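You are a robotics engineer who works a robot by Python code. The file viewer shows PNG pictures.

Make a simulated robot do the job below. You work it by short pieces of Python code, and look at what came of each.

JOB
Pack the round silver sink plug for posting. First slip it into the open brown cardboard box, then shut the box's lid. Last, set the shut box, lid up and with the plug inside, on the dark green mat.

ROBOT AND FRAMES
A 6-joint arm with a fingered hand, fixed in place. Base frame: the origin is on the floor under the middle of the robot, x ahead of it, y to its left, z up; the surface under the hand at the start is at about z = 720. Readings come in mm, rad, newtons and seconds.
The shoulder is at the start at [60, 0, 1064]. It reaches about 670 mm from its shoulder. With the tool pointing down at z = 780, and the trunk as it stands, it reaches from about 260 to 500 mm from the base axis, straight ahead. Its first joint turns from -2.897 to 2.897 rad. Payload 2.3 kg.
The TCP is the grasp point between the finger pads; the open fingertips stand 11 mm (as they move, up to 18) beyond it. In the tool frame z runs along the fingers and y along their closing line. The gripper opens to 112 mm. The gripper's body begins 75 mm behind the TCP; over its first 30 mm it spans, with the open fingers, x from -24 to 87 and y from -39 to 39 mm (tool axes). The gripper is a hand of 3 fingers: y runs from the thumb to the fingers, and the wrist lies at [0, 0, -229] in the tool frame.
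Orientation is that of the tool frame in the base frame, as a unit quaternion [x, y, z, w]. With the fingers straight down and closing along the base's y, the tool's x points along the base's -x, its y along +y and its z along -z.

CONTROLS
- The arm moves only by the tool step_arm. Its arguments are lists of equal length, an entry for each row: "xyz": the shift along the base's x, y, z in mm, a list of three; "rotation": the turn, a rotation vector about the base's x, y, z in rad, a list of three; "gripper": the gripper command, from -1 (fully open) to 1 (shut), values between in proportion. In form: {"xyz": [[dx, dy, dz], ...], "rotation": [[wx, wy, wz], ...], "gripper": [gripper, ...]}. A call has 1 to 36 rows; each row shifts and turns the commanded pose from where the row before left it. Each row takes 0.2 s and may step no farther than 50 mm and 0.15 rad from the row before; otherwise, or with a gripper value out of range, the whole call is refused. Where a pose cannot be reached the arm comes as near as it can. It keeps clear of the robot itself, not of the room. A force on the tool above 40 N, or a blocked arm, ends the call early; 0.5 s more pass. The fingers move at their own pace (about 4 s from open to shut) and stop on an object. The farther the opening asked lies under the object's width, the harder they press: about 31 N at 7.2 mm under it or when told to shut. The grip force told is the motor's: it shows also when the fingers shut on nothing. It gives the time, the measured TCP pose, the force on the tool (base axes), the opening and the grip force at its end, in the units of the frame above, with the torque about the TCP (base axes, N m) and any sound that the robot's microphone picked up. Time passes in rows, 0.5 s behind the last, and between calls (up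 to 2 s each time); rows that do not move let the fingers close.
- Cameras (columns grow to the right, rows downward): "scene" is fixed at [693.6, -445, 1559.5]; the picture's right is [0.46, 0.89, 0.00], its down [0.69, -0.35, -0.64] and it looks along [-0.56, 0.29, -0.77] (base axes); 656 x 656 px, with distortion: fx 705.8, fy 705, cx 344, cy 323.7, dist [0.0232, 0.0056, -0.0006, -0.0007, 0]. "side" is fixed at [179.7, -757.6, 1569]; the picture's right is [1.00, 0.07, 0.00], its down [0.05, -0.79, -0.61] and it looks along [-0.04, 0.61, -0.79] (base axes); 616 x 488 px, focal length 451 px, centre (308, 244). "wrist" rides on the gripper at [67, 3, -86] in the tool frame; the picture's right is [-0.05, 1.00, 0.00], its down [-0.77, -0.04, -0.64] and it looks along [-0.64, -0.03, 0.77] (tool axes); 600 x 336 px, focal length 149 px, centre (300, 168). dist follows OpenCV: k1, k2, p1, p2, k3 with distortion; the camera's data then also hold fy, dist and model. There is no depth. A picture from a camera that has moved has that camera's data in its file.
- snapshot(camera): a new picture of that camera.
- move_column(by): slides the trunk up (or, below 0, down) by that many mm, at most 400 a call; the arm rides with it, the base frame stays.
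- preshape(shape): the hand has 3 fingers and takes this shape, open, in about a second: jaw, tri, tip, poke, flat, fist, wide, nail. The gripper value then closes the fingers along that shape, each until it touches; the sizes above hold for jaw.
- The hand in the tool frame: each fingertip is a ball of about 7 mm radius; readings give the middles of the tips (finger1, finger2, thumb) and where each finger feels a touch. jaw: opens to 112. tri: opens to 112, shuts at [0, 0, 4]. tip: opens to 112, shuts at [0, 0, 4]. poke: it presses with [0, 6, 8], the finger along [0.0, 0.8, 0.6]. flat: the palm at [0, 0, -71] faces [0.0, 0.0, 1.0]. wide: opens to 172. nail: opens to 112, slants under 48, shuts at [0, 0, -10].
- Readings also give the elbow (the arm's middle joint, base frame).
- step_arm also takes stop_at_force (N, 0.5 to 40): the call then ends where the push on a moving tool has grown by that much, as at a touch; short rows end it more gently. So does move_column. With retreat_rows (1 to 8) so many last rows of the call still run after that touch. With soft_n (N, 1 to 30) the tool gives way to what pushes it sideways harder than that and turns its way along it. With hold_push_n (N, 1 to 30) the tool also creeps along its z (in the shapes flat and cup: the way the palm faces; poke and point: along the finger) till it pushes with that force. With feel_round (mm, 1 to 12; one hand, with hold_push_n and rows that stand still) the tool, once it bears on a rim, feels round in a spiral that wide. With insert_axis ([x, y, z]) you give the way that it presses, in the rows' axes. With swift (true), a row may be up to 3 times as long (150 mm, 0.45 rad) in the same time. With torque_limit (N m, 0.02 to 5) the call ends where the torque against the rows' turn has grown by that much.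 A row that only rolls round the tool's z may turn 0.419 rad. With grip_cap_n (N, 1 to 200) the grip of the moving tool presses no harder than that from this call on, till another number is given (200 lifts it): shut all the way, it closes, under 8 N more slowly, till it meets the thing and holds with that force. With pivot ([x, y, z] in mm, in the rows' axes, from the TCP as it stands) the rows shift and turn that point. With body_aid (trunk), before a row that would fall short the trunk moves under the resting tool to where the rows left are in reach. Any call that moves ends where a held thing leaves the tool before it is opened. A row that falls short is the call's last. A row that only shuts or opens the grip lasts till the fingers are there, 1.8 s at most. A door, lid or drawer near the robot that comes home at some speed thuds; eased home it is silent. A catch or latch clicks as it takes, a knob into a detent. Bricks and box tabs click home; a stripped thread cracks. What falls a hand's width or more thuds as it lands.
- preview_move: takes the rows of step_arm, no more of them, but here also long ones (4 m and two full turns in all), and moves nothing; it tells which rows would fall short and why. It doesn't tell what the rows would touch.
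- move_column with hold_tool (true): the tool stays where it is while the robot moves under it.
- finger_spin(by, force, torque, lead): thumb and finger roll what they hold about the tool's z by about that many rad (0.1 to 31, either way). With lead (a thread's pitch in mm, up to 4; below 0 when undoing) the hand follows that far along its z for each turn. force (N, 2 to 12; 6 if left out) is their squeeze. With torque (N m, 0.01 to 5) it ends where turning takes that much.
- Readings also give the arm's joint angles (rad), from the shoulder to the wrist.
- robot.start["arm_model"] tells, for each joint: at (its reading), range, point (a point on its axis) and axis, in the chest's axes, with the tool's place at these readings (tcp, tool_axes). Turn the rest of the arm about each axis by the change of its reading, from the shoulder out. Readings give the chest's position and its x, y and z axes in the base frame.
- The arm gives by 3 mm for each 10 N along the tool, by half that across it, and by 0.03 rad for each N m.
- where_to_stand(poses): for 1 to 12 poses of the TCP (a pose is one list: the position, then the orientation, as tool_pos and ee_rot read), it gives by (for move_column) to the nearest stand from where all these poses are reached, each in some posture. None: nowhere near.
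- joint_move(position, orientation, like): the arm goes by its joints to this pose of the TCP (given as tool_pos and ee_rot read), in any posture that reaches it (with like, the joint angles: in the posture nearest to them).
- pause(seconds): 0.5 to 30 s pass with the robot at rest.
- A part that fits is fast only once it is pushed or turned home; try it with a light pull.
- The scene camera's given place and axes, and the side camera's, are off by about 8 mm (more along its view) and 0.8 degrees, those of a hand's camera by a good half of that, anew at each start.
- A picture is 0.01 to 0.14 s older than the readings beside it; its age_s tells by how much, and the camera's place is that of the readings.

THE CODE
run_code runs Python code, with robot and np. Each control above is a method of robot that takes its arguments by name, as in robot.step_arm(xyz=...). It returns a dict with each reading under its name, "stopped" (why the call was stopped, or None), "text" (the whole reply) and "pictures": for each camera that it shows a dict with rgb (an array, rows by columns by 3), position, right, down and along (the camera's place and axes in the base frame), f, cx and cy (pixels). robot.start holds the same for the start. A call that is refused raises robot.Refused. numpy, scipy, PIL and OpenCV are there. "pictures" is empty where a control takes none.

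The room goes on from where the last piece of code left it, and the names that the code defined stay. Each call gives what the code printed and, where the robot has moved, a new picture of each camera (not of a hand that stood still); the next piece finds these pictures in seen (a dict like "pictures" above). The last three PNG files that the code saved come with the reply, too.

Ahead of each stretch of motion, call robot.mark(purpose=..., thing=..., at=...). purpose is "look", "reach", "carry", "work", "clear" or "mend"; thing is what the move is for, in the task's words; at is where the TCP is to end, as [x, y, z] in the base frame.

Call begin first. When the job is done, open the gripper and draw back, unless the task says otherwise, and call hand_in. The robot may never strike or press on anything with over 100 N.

Request:
begin()

```text
The code runs in /workdir/runs/start0.
time: 0.0
tool_pos: [245.1, -226.9, 1007.6]
ee_rot: [0.0, 1.0, 0.0, -0.001]
contact_force: [0.3, -0.2, -1.7]
moment: [-0.04, -0.01, 0.0]
finger_gap: 111.8
grip_force: 0.0
shape: jaw
fingertips: [[10.6, 62.5, 4.8], [-10.7, 61.9, 5.3], [0.1, -63.3, 4.2]]
joint angles: [0.883, 0.248, 0.0, 1.667, -0.419, 1.456, -2.873]
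elbow: [115.1, -66.6, 1279.9]
trunk travel left (down, up): [-419.0, 171.0]
chest position: [-1.2, 0.3, 1065.0]
chest axes: [[1.0, 0.0002, 0.0008], [-0.0002, 1.0, -0.0005], [-0.0008, 0.0005, 1.0]]
at 0 s; pictures: scene, wrist, side
```

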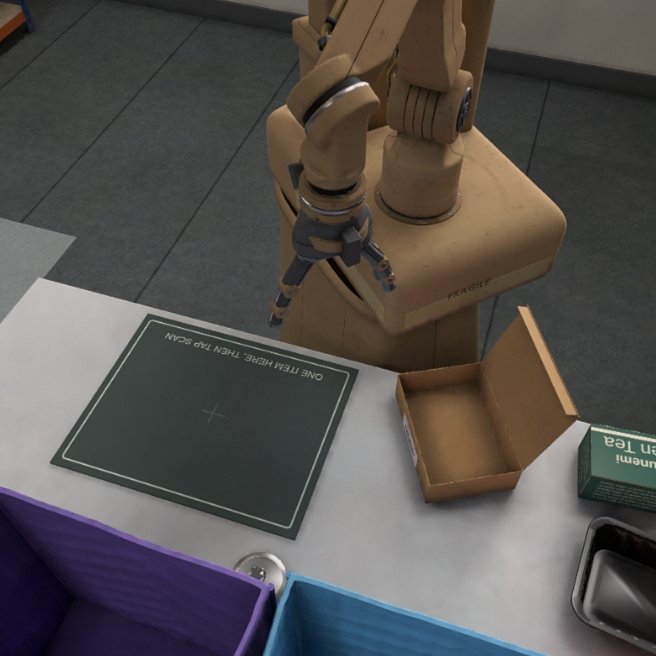

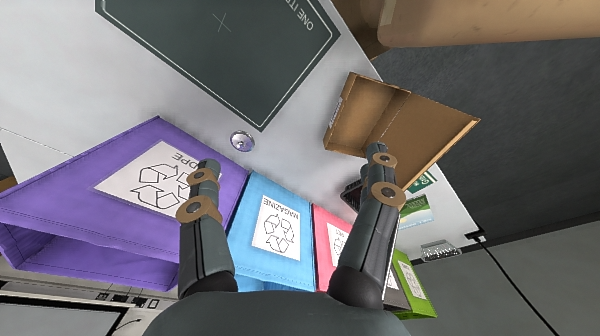

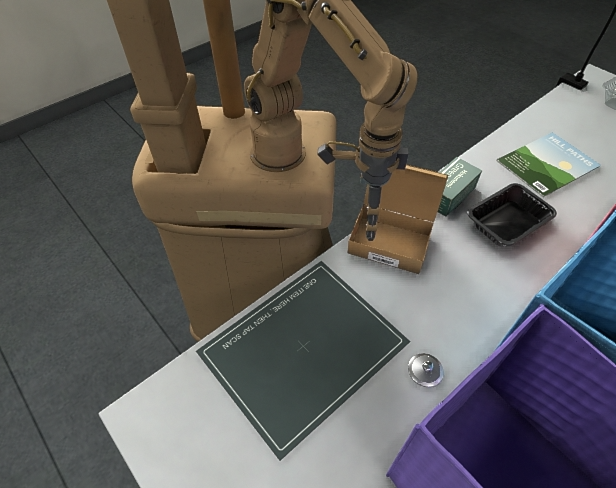

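```python
import cv2, json
from PIL import Image
S=robot.start
print(S.keys())
for k,v in S.items():
    if k not in('pictures',): print(k, v)
for c,p in S['pictures'].items():
    print(c,{k:v for k,v in p.items() if k!='rgb'})
def crop(p,x0,y0,x1,y1,s,name):
    im=Image.fromarray(p['rgb'][y0:y1,x0:x1]).resize(((x1-x0)*s,(y1-y0)*s),Image.BICUBIC); im.save(name)
P=S['pictures']
crop(P['scene'],380,290,600,520,4,'a.png')
crop(P['side'],330,150,470,290,7,'b.png')
crop(P['wrist'],300,50,500,210,5,'c.png')
```

```text
dict_keys(['stopped', 'text', 'time', 'tool_pos', 'ee_rot', 'contact_force', 'moment', 'finger_gap', 'grip_force', 'shape', 'fingertips', 'joint angles', 'elbow', 'trunk travel left (down, up)', 'chest position', 'chest axes', 'pictures', 'arm_model'])
stopped None
text time: 0.0
tool_pos: [245.1, -226.9, 1007.6]
ee_rot: [0.0, 1.0, 0.0, -0.001]
contact_force: [0.3, -0.2, -1.7]
moment: [-0.04, -0.01, 0.0]
finger_gap: 111.8
grip_force: 0.0
shape: jaw
fingertips: [[10.6, 62.5, 4.8], [-10.7, 61.9, 5.3], [0.1, -63.3, 4.2]]
joint angles: [0.883, 0.248, 0.0, 1.667, -0.419, 1.456, -2.873]
elbow: [115.1, -66.6, 1279.9]
trunk travel left (down, up): [-419.0, 171.0]
chest position: [-1.2, 0.3, 1065.0]
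chest axes: [[1.0, 0.0002, 0.0008], [-0.0002, 1.0, -0.0005], [-0.0008, 0.0005, 1.0]]
time 0.0
tool_pos [245.1, -226.9, 1007.6]
ee_rot [0.0, 1.0, 0.0, -0.001]
contact_force [0.3, -0.2, -1.7]
moment [-0.04, -0.01, 0.0]
finger_gap 111.8
grip_force 0.0
shape jaw
fingertips [[10.6, 62.5, 4.8], [-10.7, 61.9, 5.3], [0.1, -63.3, 4.2]]
joint angles [0.883, 0.248, 0.0, 1.667, -0.419, 1.456, -2.873]
elbow [115.1, -66.6, 1279.9]
trunk travel left (down, up) [-419.0, 171.0]
chest position [-1.2, 0.3, 1065.0]
chest axes [[1.0, 0.0002, 0.0008], [-0.0002, 1.0, -0.0005], [-0.0008, 0.0005, 1.0]]
arm_model {'at': [0.88279, 0.24784, 0.0, 1.66661, -0.41888, 1.45491, -2.87281], 'range': [[-2.86234, 2.86234], [-1.46608, 2.05949], [0.0, 0.0], [0.03491, 2.56563], [-2.86234, 2.86234], [-2.86234, 2.86234], [-3.00197, 3.00197]], 'point': [[60.7, -0.4, -141.2], [60.8, -0.5, 0.1], [71.6, -13.5, 66.6], [115.1, -66.4, 214.4], [161.9, -123.4, 219.9], [247.7, -227.8, 171.4], [247.7, -227.8, 101.4]], 'axis': [[-0.0008, 0.0005, -1.0], [0.7726, 0.6349, -0.0003], [0.0, 0.0, 0.0], [0.7726, 0.6349, -0.0003], [0.5976, -0.7272, -0.3377], [0.8344, 0.2304, -0.5007], [-0.0008, 0.0006, -1.0]], 'slides': [False, False, False, False, False, False, False], 'tcp': [247.6, -227.7, -57.4], 'tool_axes': [[-1.0, -0.0001, 0.0008], [-0.0001, 1.0, 0.0006], [-0.0008, 0.0006, -1.0]]}
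scene {'position': array([ 693.6, -445. , 1559.5]), 'right': array([0.4593, 0.8883, 0.    ]), 'down': array([ 0.6862, -0.3548, -0.635 ]), 'along': array([-0.5641,  0.2917, -0.7725]), 'f': 705.8, 'cx': 344.0, 'cy': 323.7, 'fy': 705.0, 'dist': array([ 0.0232,  0.0056, -0.0006, -0.0007,  0.    ]), 'model': 'radial', 'age_s': 0.033}
wrist {'position': array([ 178.9, -223.1, 1094.2]), 'right': array([4.570e-02, 9.989e-01, 2.000e-04]), 'down': array([ 0.7702, -0.0354,  0.6369]), 'along': array([ 0.6362, -0.029 , -0.771 ]), 'f': 148.6, 'cx': 300.0, 'cy': 168.0, 'age_s': 0.021}
side {'position': array([ 179.7, -757.6, 1569. ]), 'right': array([0.9977, 0.0685, 0.    ]), 'down': array([ 0.054 , -0.7873, -0.6142]), 'along': array([-0.0421,  0.6128, -0.7891]), 'f': 450.8, 'cx': 308.0, 'cy': 244.0, 'age_s': 0.017}
at 0 s; pictures: a.png, b.png, c.png
```

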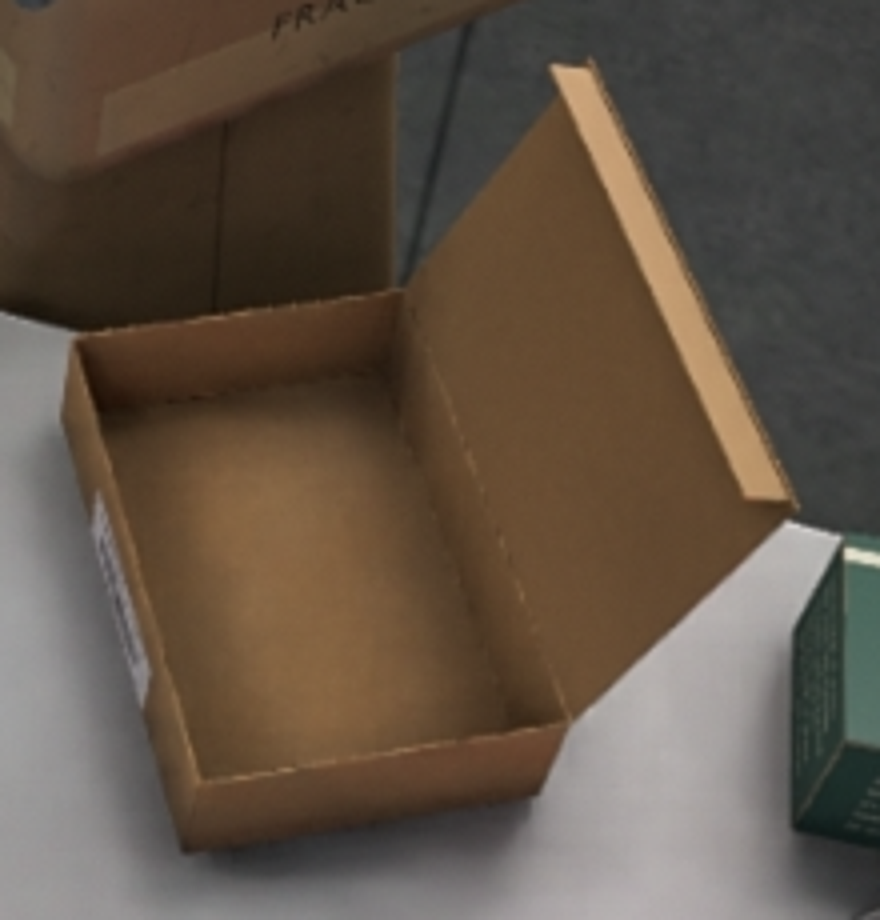

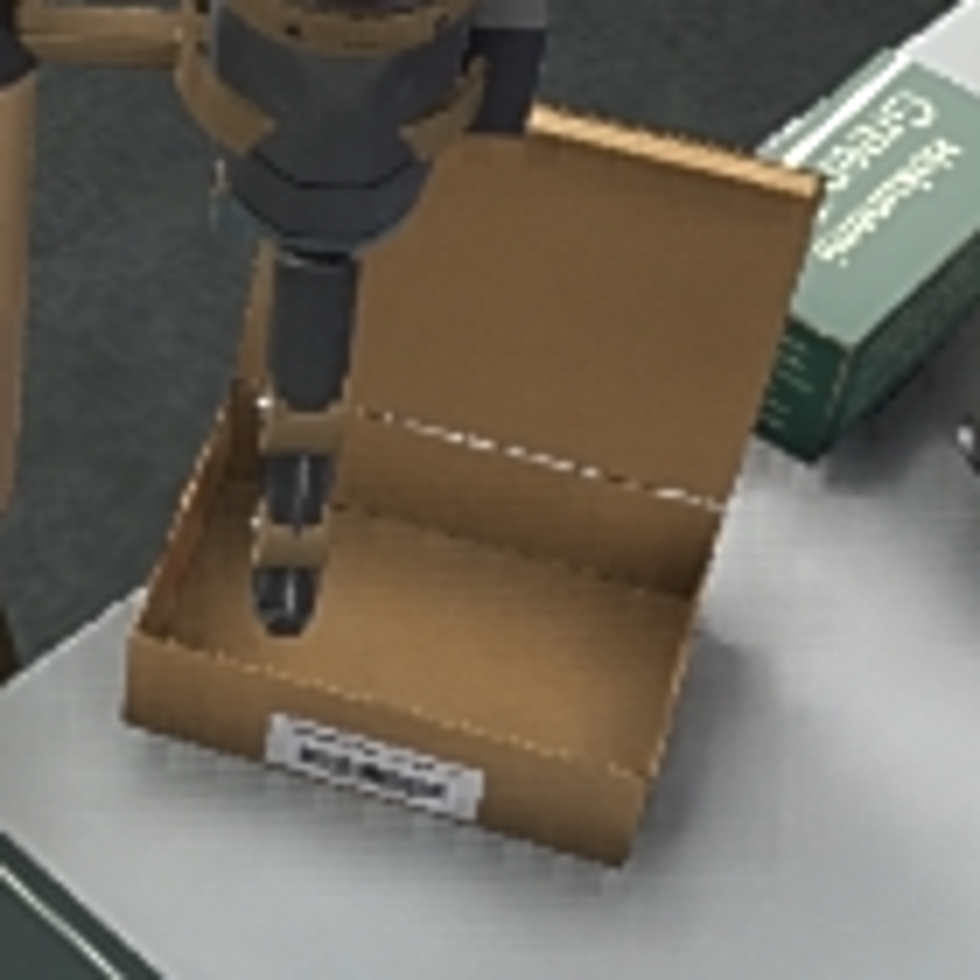

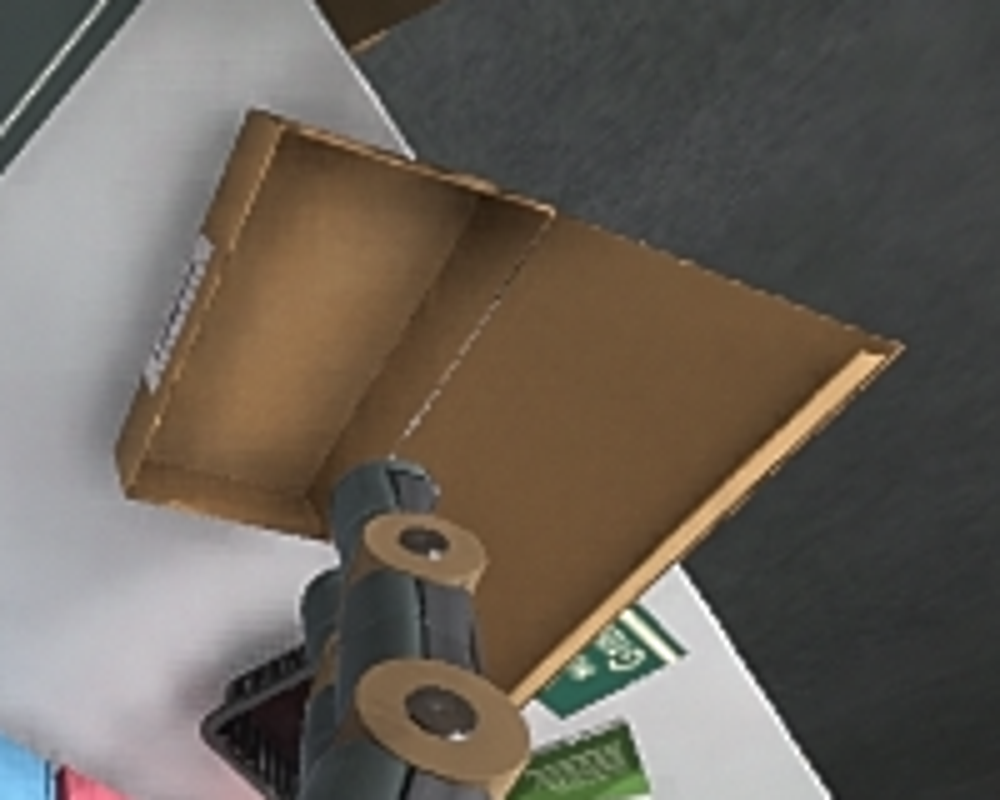

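```python
crop(P['scene'],220,535,300,615,11,'a.png')
crop(P['side'],395,340,455,400,14,'b.png')
crop(P['wrist'],215,115,275,170,14,'c.png')
```

```text
at 0 s; pictures: a.png, b.png, c.png
```

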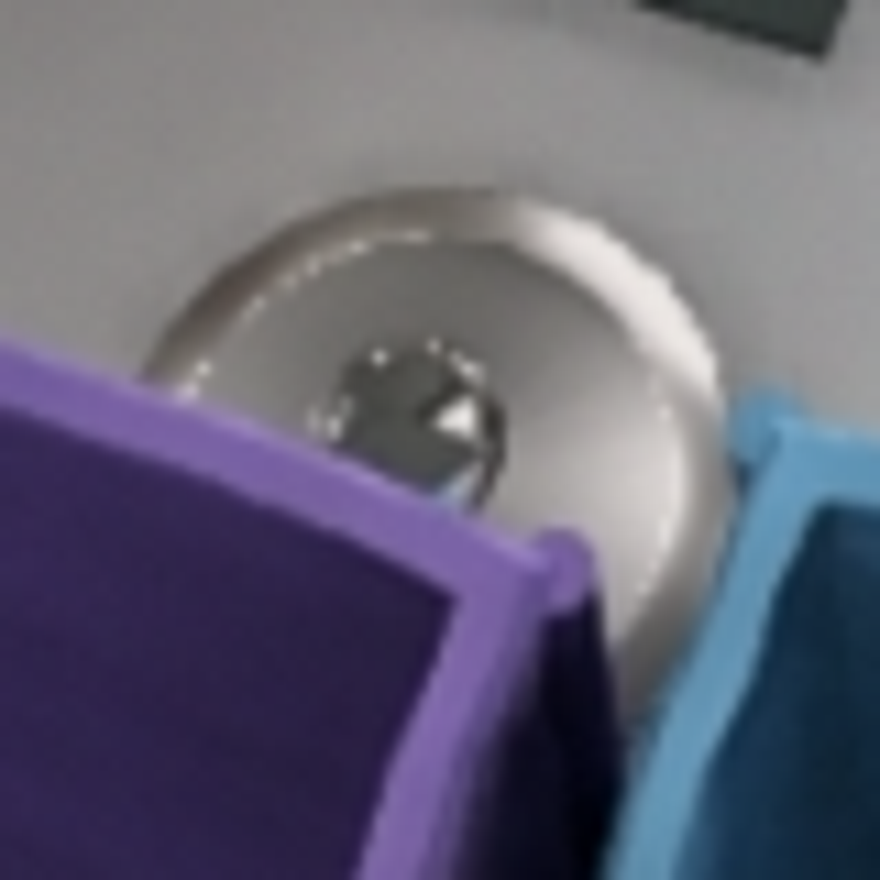

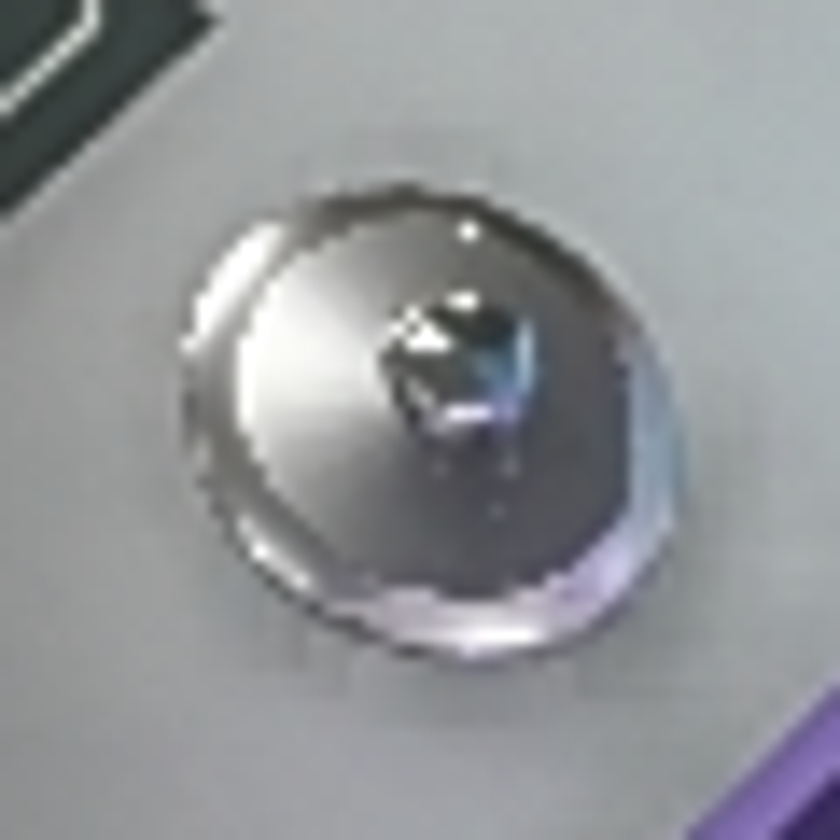

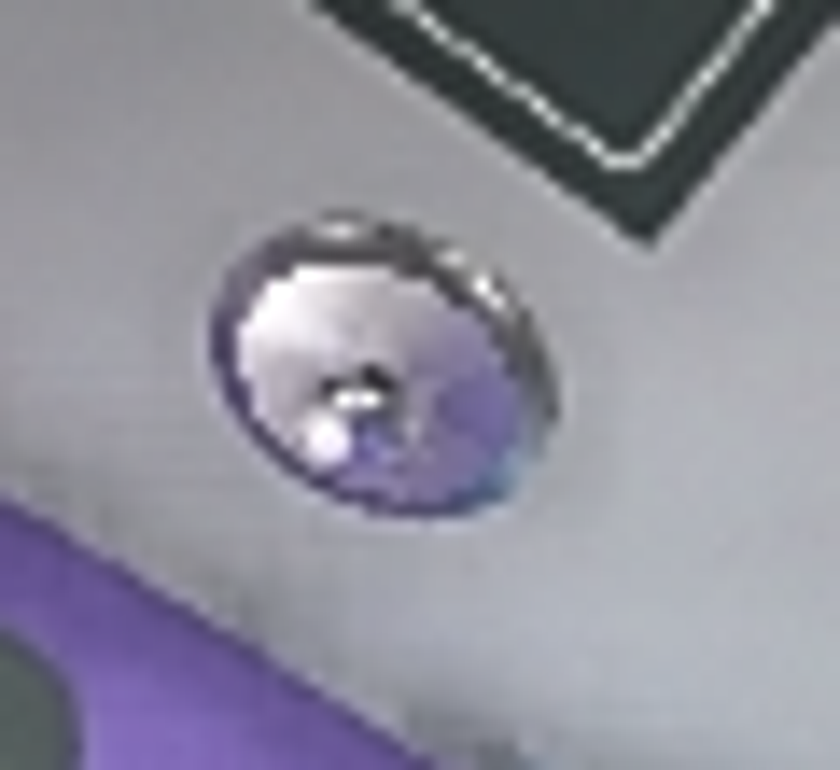

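```python
from scipy.spatial.transform import Rotation as R
from scipy.optimize import least_squares
np.set_printoptions(precision=2,suppress=True)
def camR(p): return np.array([p['right'],p['down'],p['along']])
def proj(p,X):
    X=np.atleast_2d(np.array(X,float)); c=(X-p['position'])@camR(p).T
    x=c[:,0]/c[:,2]; y=c[:,1]/c[:,2]
    if 'dist' in p and p['dist'] is not None:
        k1,k2,p1,p2,k3=p['dist']; r2=x*x+y*y; k=1+k1*r2+k2*r2**2+k3*r2**3
        x,y=x*k+2*p1*x*y+p2*(r2+2*x*x), y*k+p1*(r2+2*y*y)+2*p2*x*y
    return np.stack([p['f']*x+p['cx'],p.get('fy',p['f'])*y+p['cy']],1)
def ray(p,uv):
    x=(uv[0]-p['cx'])/p['f']; y=(uv[1]-p['cy'])/p.get('fy',p['f'])
    if 'dist' in p and p['dist'] is not None:
        K=np.array([[p['f'],0,p['cx']],[0,p['fy'],p['cy']],[0,0,1]])
        x,y=cv2.undistortPoints(np.array([[uv]],float),K,np.array(p['dist']))[0,0]
    d=np.array([x,y,1])@camR(p); return np.array(p['position']),d/np.linalg.norm(d)
def onz(p,uv,z):
    o,d=ray(p,uv); return o+d*(z-o[2])/d[2]
def tri(obs):
    A=np.zeros((3,3));b=np.zeros(3)
    for p,uv in obs:
        o,d=ray(p,uv); M=np.eye(3)-np.outer(d,d); A+=M;b+=M@o
    X=np.linalg.solve(A,b)
    return X,[np.round(proj(p,X)[0]-uv,1) for p,uv in obs]
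crop(P['scene'],30,290,380,560,3,'a.png')
crop(P['side'],185,250,425,470,4,'b.png')
crop(P['wrist'],80,0,360,150,4,'c.png')
```

```text
at 0 s; pictures: a.png, b.png, c.png
```

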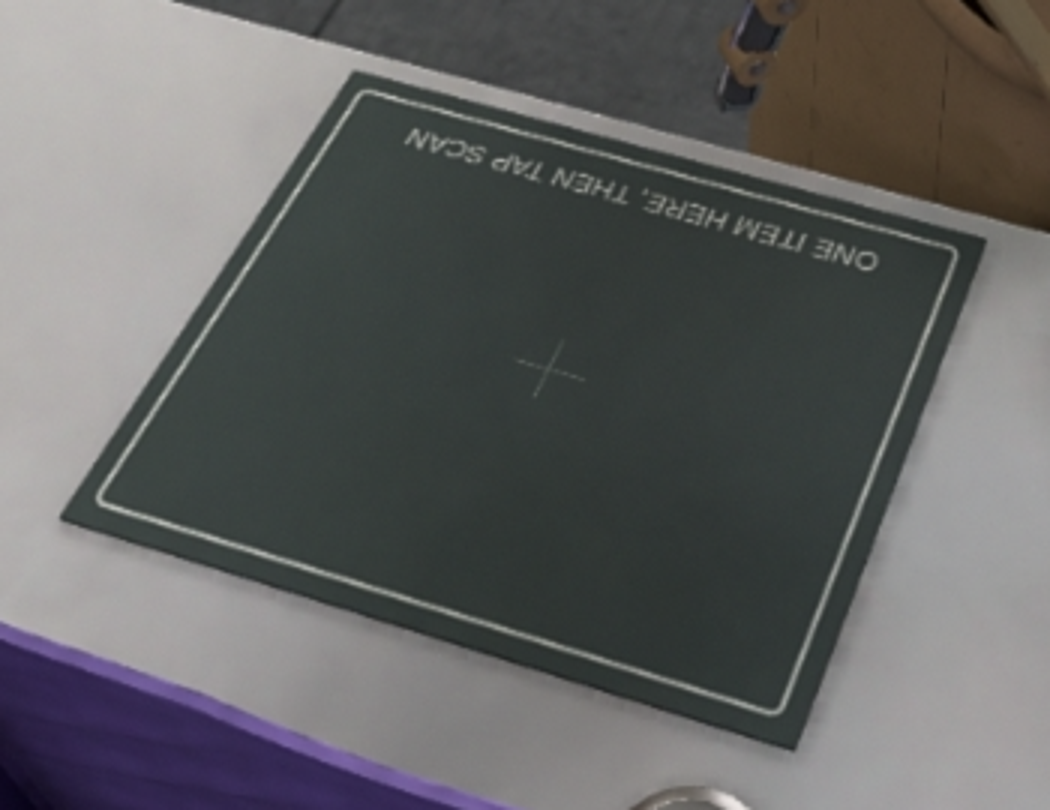

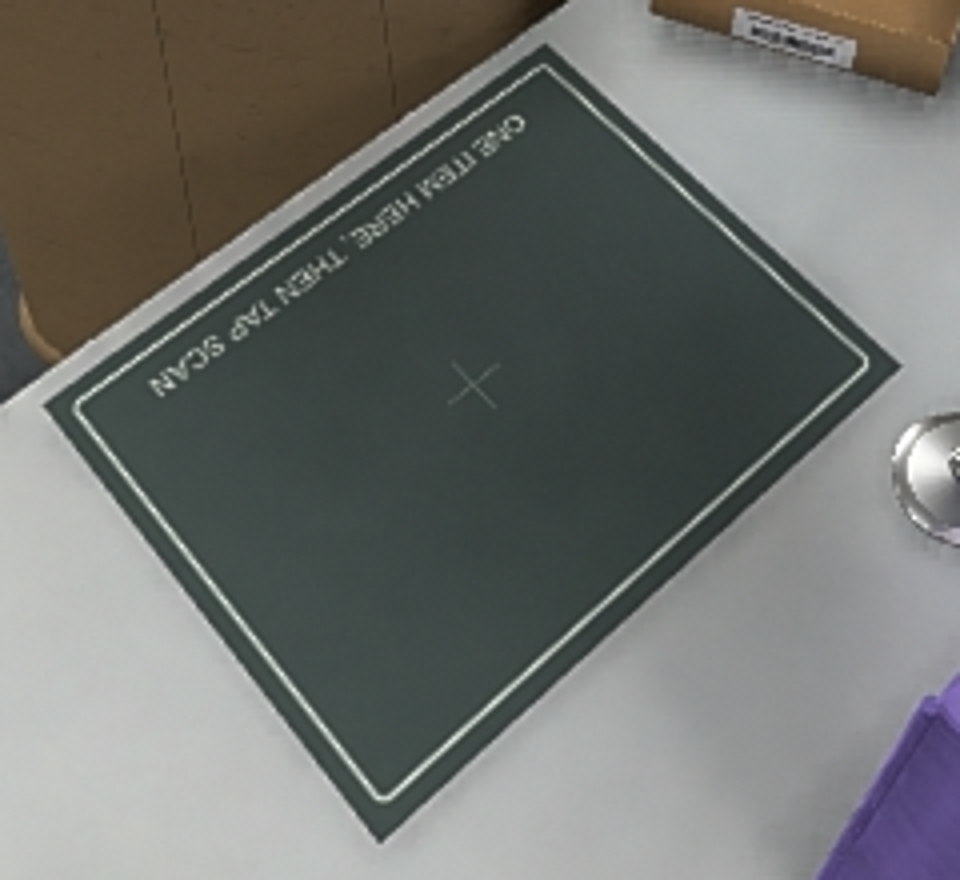

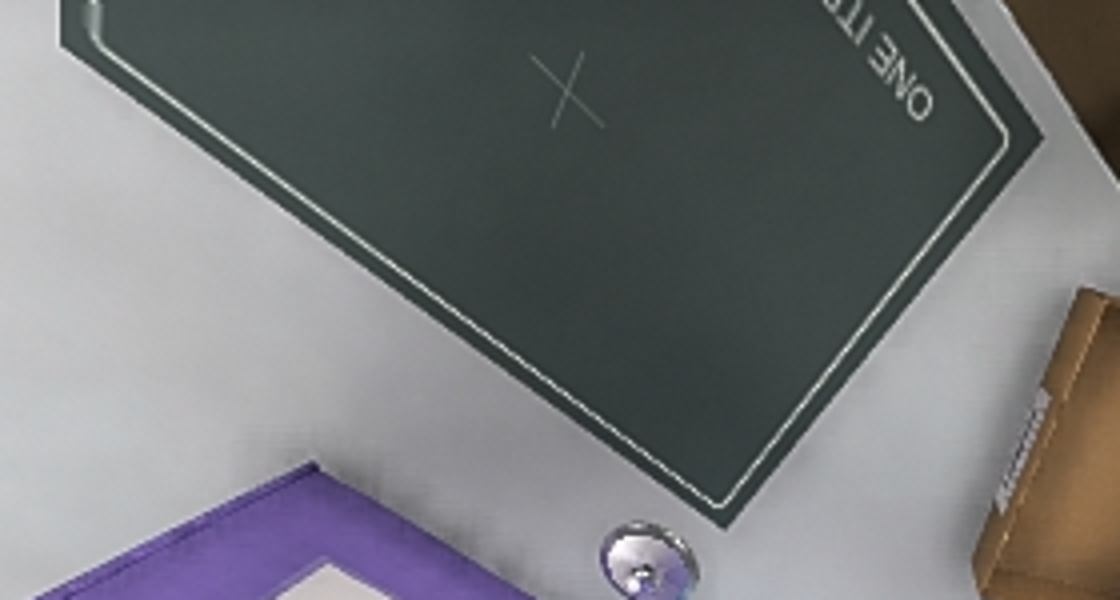

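```python
def cs(x,y): return (30+x/3,290+y/3)
def cd(x,y): return (185+x/4,250+y/4)
def cw(x,y): return (80+x/4,y/4)
def bs(x,y): return (380+x/4,290+y/4)
def bd(x,y): return (330+x/7,150+y/7)
def bw(x,y): return (300+x/5,50+y/5)
OBS={
'M1':{'scene':cs(986,239),'side':cd(546,43),'wrist':cw(1044,137)},
'M2':{'scene':cs(796,748),'side':cd(902,366),'wrist':cw(726,528)},
'M3':{'scene':cs(61,517),'side':cd(380,843),'wrist':cw(60,46)},
'M4':{'scene':cs(353,71),'side':cd(44,404)},
'MC':{'scene':cs(549,369),'side':cd(474,385),'wrist':cw(567,92)},
'FLt':{'scene':bs(77,337),'side':bd(135,632),'wrist':bw(283,124)},
'FLb':{'scene':bs(62,418),'side':bd(123,717),'wrist':bw(250,110)},
'FRt':{'scene':bs(198,783),'side':bd(650,778),'wrist':bw(130,495)},
'FRb':{'scene':bs(184,853),'side':bd(627,866),'wrist':bw(114,455)},
'BRt':{'scene':bs(570,720),'side':bd(727,508)},
'BLt':{'scene':bs(404,290),'side':bd(236,382),'wrist':bw(555,210)},
'LL':{'scene':bs(592,60),'wrist':bw(904,345)},
'LR':{'scene':bs(798,508),'side':bd(824,178)},
'knob':{'scene':(220+420/11,535+430/11),'side':(395+460/14,340+360/14),'wrist':(215+365/14,115+430/14)},
}
for k,o in OBS.items():
    print(k,*tri([(P[c],np.array(uv)) for c,uv in o.items()]))
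Rt=R.from_quat(S['ee_rot']); tips=np.array(S['tool_pos'])+Rt.apply(S['fingertips'])
for c in P: print(c,proj(P[c],tips))
crop(P['scene'],255,230,415,340,6,'a.png')
crop(P['side'],345,180,405,250,12,'b.png')
crop(P['wrist'],170,130,420,230,4,'c.png')
```

```text
M1 [ 167.89 -147.16  721.23] [array([ 1.2, -0.9]), array([-0.5,  0.3]), array([-0.8,  1. ])]
M2 [ 358.34 -337.03  719.44] [array([ 1.4, -0.3]), array([-1.1,  0.6]), array([-0.1,  0.7])]
M3 [ 117.37 -578.55  722.58] [array([1.9, 0.7]), array([-0.8,  0.2]), array([-1.4, -0.1])]
M4 [ -69.26 -390.3   729.02] [array([ 0.1, -0.1]), array([-0.,  0.])]
MC [ 142.35 -362.98  722.81] [array([ 1.1, -0.2]), array([-0.6,  0.2]), array([-0.4,  0.5])]
FLt [ 228.37 -118.2   765.86] [array([ 0.4, -0.6]), array([-0.6,  0.4]), array([-0.1,  1. ])]
FLb [ 228.64 -119.69  720.06] [array([ 1.4, -1.7]), array([-0.2,  0.9]), array([-0.6,  0.6])]
FRt [ 390.03 -166.88  766.1 ] [array([ 2.4, -1.5]), array([-0.5,  0.9]), array([-0.7,  0.4])]
FRb [ 391.56 -169.14  721.3 ] [array([ 1.6, -1.1]), array([-0.4,  0.7]), array([-0.4,  0.3])]
BRt [425.71 -57.41 771.48] [array([ 0.7, -1.5]), array([0.3, 0.7])]
BLt [262.55  -4.99 765.72] [array([ 1.3, -1.5]), array([-0.3,  0.3]), array([-1.3,  0.5])]
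LL [275.2   37.11 878.61] [array([ 0.8, -1.5]), array([-2.2,  0.1])]
LR [437.16 -12.55 878.46] [array([ 0.9, -2. ]), array([0.4, 1. ])]
knob [ 384.84 -395.52  740.56] [array([ 1.4, -0.2]), array([-0.5,  0.4]), array([-0.3,  0.3])]
scene [[379.15 267.8 ]
 [388.3  281.03]
 [277.51 314.36]]
wrist [[387.29 143.08]
 [377.42 166.26]
 [216.54 162.07]]
side [[361.17 179.1 ]
 [373.07 180.13]
 [368.   233.46]]
at 0 s; pictures: a.png, b.png, c.png
```

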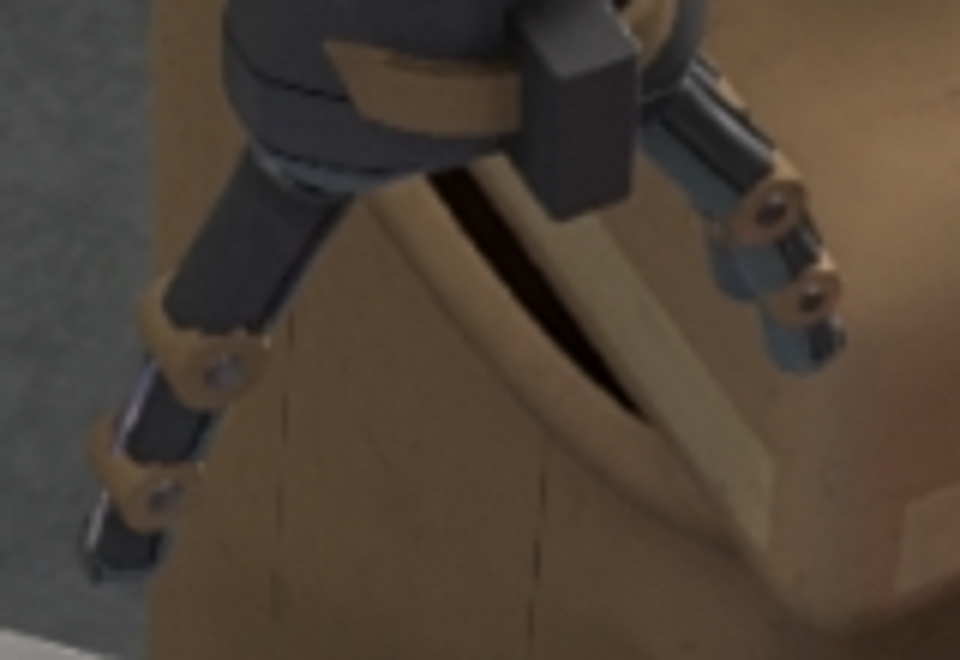

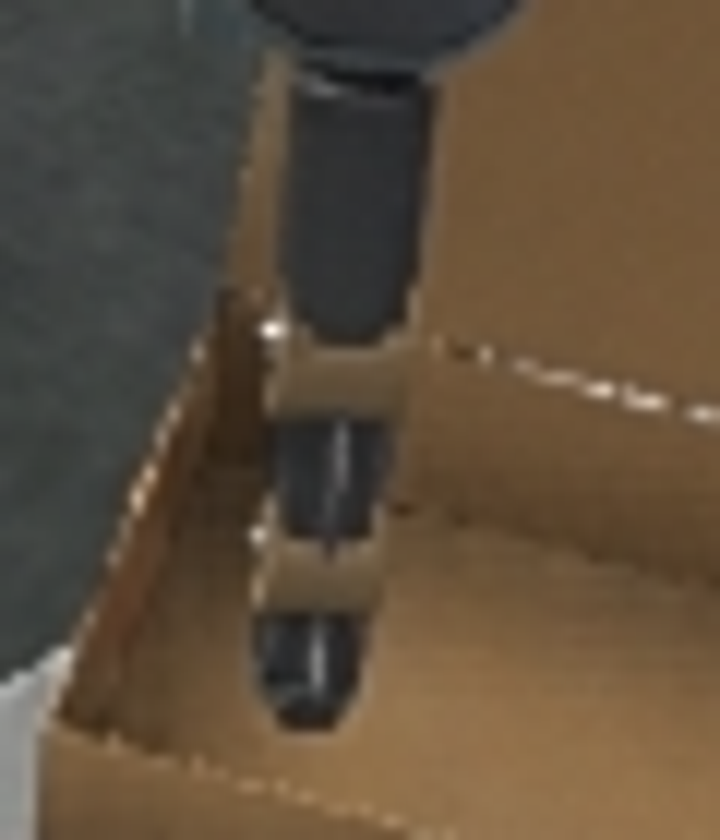

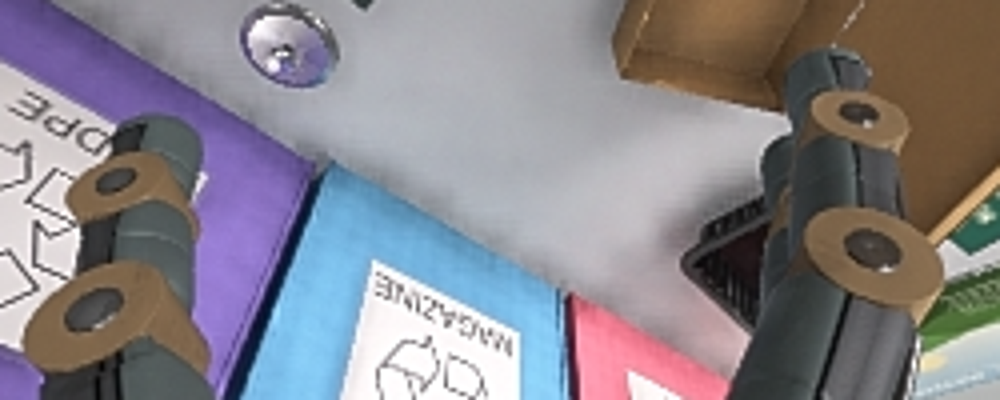

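```python
def adj(p,d):
    q=dict(p); Rm=R.from_rotvec(d[3:]).as_matrix()
    q['position']=np.array(p['position'])+d[:3]
    for k in('right','down','along'): q[k]=Rm@np.array(p[k])
    return q
def adjw(p,d,quat):
    Rt=R.from_quat(quat)
    return adj(p,np.r_[Rt.apply(d[:3]),Rt.apply(d[3:])])
KN=[('scene',tips[2],(275.8,320.5)),('scene',tips[1],(388.3,285.8)),('side',tips[2],(370.8,236.3)),('wrist',tips[0],(377.5,151.5)),('wrist',tips[2],(209.5,168.7))]
names=list(OBS)
X0=np.array([tri([(P[c],np.array(uv)) for c,uv in OBS[k].items()])[0] for k in names])
def cams(v): return {'scene':adj(P['scene'],v[0:6]),'side':adj(P['side'],v[6:12]),'wrist':adjw(P['wrist'],v[12:18],S['ee_rot'])}
def res(v):
    C=cams(v); X=v[18:].reshape(-1,3); r=[]
    for i,k in enumerate(names):
        for c,uv in OBS[k].items(): r+=list((proj(C[c],X[i])[0]-uv)/0.5)
    for c,Xk,uv in KN: r+=list((proj(C[c],Xk)[0]-uv)/(1.5 if c!='wrist' else 2))
    for j,s in zip((0,6,12),(1,1,.55)):
        r+=list(v[j:j+3]/(6*s))+list(v[j+3:j+6]/(0.01*s))
    z=lambda k:X[names.index(k),2]
    r+=[(z(k)-z('MC'))/0.3 for k in('M1','M2','M3','M4')]+[(z('MC')-722)/4]
    r+=[(z(k)-z('FLt'))/0.7 for k in('FRt','BRt','BLt')]+[(z('FLb')-z('FRb'))/0.5,(z('MC')-2-z('FLb'))/1.5]
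    return np.array(r)
sol=least_squares(res,np.r_[np.zeros(18),X0.ravel()],x_scale='jac')
V=sol.x[:18]; C0=cams(V); print(sol.cost); print(np.round(V.reshape(3,6)*[1,1,1,57.3,57.3,57.3],2))
PT=dict(zip(names,sol.x[18:].reshape(-1,3)))
for k in names: print(k,PT[k])
d=lambda a,b:np.linalg.norm(PT[a]-PT[b])
print(d('FLt','FRt'),d('BLt','BRt'),d('LL','LR'),d('FLt','BLt'),d('FRt','BRt'),d('LL','BLt'),d('LR','BRt'))
# bins
print('bin corner top',tri([(C0['scene'],np.array((271,586))),(C0['side'],np.array((541,305)))]))
print('bin bottom',onz(C0['wrist'],(158.5,116),720),onz(C0['wrist'],(249,171),720),onz(C0['wrist'],(312,203),720))
print('purple near corner top',onz(C0['side'],(417,425),950))
def tool_R(az,tilt,yaw=0):
    # z leans outward (along azimuth az) by tilt; camera side toward the robot; yaw about tool z
    return R.from_euler('z',az)*R.from_euler('y',-tilt)*R.from_quat([0,1,0,0])*R.from_euler('z',yaw)
kn=PT['knob']; az=np.arctan2(kn[1],kn[0]-60); print(az,np.hypot(kn[1],kn[0]-60))
for t in (0,10,15,18,20,22,25,30):
    q=tool_R(az,np.radians(t)).as_quat()
    print(t,robot.where_to_stand(poses=[[kn[0],kn[1],735,*q]])['text'])
```

```text
14.838774376163467
[[-7.29 -0.76  0.64  0.66 -0.28  0.21]
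 [-0.32  4.12 -0.14 -0.04  0.32  0.19]
 [ 4.43  5.94  1.51  0.13  0.02 -0.05]]
M1 [ 161.93 -141.02  719.1 ]
M2 [ 353.74 -331.16  719.02]
M3 [ 112.8  -573.79  719.11]
M4 [ -79.05 -383.47  719.16]
MC [ 136.88 -357.45  719.12]
FLt [ 222.49 -112.03  764.63]
FLb [ 222.93 -113.55  717.83]
FRt [ 384.4  -161.29  764.57]
FRb [ 385.87 -162.14  717.96]
BRt [418.74 -46.84 764.78]
BLt [256.31   1.3  764.62]
LL [269.15  42.39 879.44]
LR [430.37  -4.19 875.39]
knob [ 380.04 -389.52  738.04]
169.22944312145378 169.40710179643838 167.86057853296438 118.26790494893105 119.48751946583141 122.63166810180213 119.11585822924249
bin corner top (array([ 489.23, -400.68,  997.82]), [array([ 0.9, -1.6]), array([0.6, 0.8])])
bin bottom [ 296.07 -581.45  720.  ] [ 487.4  -400.96  720.  ] [ 666.94 -191.55  720.  ]
purple near corner top [ 307.03 -566.51  950.  ]
-0.8830004432776549 504.1363609648837
0 by: None
10 by: None
15 by: None
18 by: None
20 by: None
22 by: -100.0
25 by: -100.0
30 by: -100.0
at 0 s; pictures: scene, wrist, side
```

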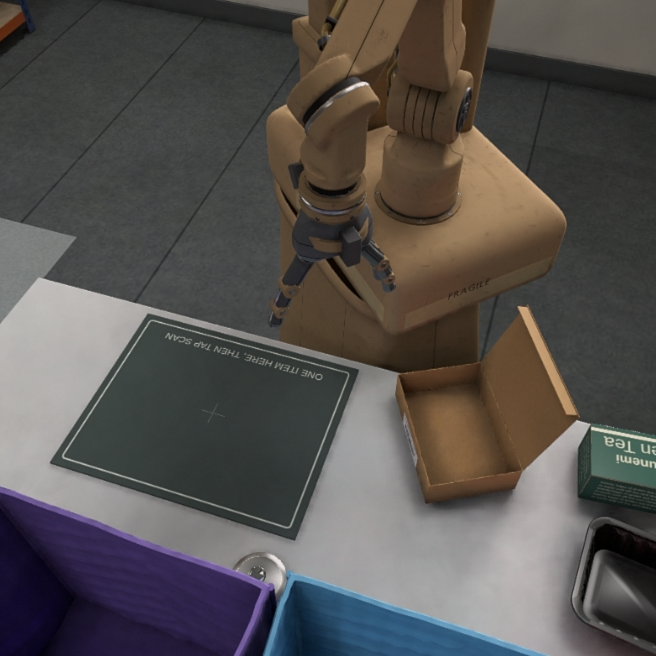

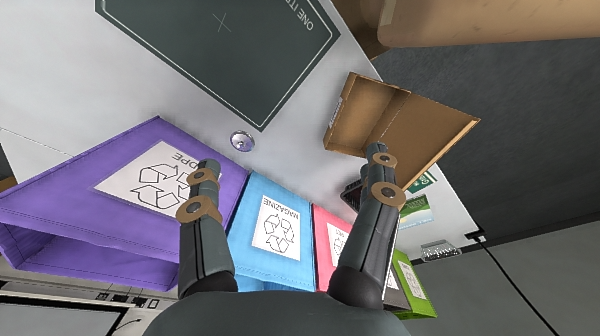

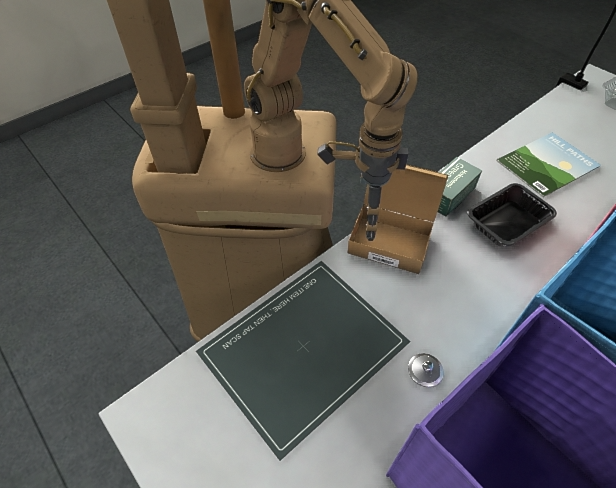

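```python
def cropg(p,x0,y0,x1,y1,s,name,g=0.7):
    a=(255*(p['rgb'][y0:y1,x0:x1]/255.)**g).astype(np.uint8)
    Image.fromarray(a).resize(((x1-x0)*s,(y1-y0)*s),Image.BICUBIC).save(name)
cropg(P['scene'],250,80,590,400,3,'a.png')
cropg(P['side'],110,80,370,350,4,'b.png')
cropg(P['wrist'],320,0,600,110,4,'c.png')
for t in (30,35,40,45):
    q=tool_R(az,np.radians(t)).as_quat()
    print(t,robot.where_to_stand(poses=[[kn[0],kn[1],735,*q]])['text'])
for t in (20,24,28,30,32,35,40):
    Rg=tool_R(az,np.radians(t))
    r=robot.preview_move(xyz=[list(np.array([kn[0],kn[1],735])-S['tool_pos'])],rotation=[list((Rg*R.from_quat(S['ee_rot']).inv()).as_rotvec())],gripper=[-1])
    print(t,r['text'])
```

```text
30 by: -100.0
35 by: -100.0
40 by: -100.0
45 by: -100.0
20 every row is in reach
fingertips at the last pose, as now bent (base frame): [[425.0, -345.0, 726.0], [437.0, -359.0, 733.0], [334.0, -431.0, 731.0]]
24 every row is in reach
fingertips at the last pose, as now bent (base frame): [[425.0, -345.0, 726.0], [437.0, -359.0, 734.0], [334.0, -431.0, 731.0]]
28 every row is in reach
fingertips at the last pose, as now bent (base frame): [[425.0, -345.0, 725.0], [437.0, -359.0, 735.0], [334.0, -431.0, 731.0]]
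30 every row is in reach
fingertips at the last pose, as now bent (base frame): [[426.0, -346.0, 725.0], [437.0, -359.0, 735.0], [334.0, -431.0, 731.0]]
32 every row is in reach
fingertips at the last pose, as now bent (base frame): [[426.0, -346.0, 725.0], [437.0, -359.0, 736.0], [334.0, -431.0, 731.0]]
35 every row is in reach
fingertips at the last pose, as now bent (base frame): [[426.0, -346.0, 725.0], [437.0, -359.0, 736.0], [334.0, -432.0, 731.0]]
40 would fall short: row 1 (row 1: joint 6 at its end (1 is at the shoulder); short by 94.0 mm and 0.314 rad; another posture of the arm reaches the last pose; with body_aid the robot looks for a place from which the rows are in reach)
fingertips at the last pose, as now bent (base frame): [[427.0, -347.0, 724.0], [436.0, -359.0, 737.0], [335.0, -432.0, 732.0]]
at 0 s; pictures: scene, wrist, side, a.png, b.png, c.png
```

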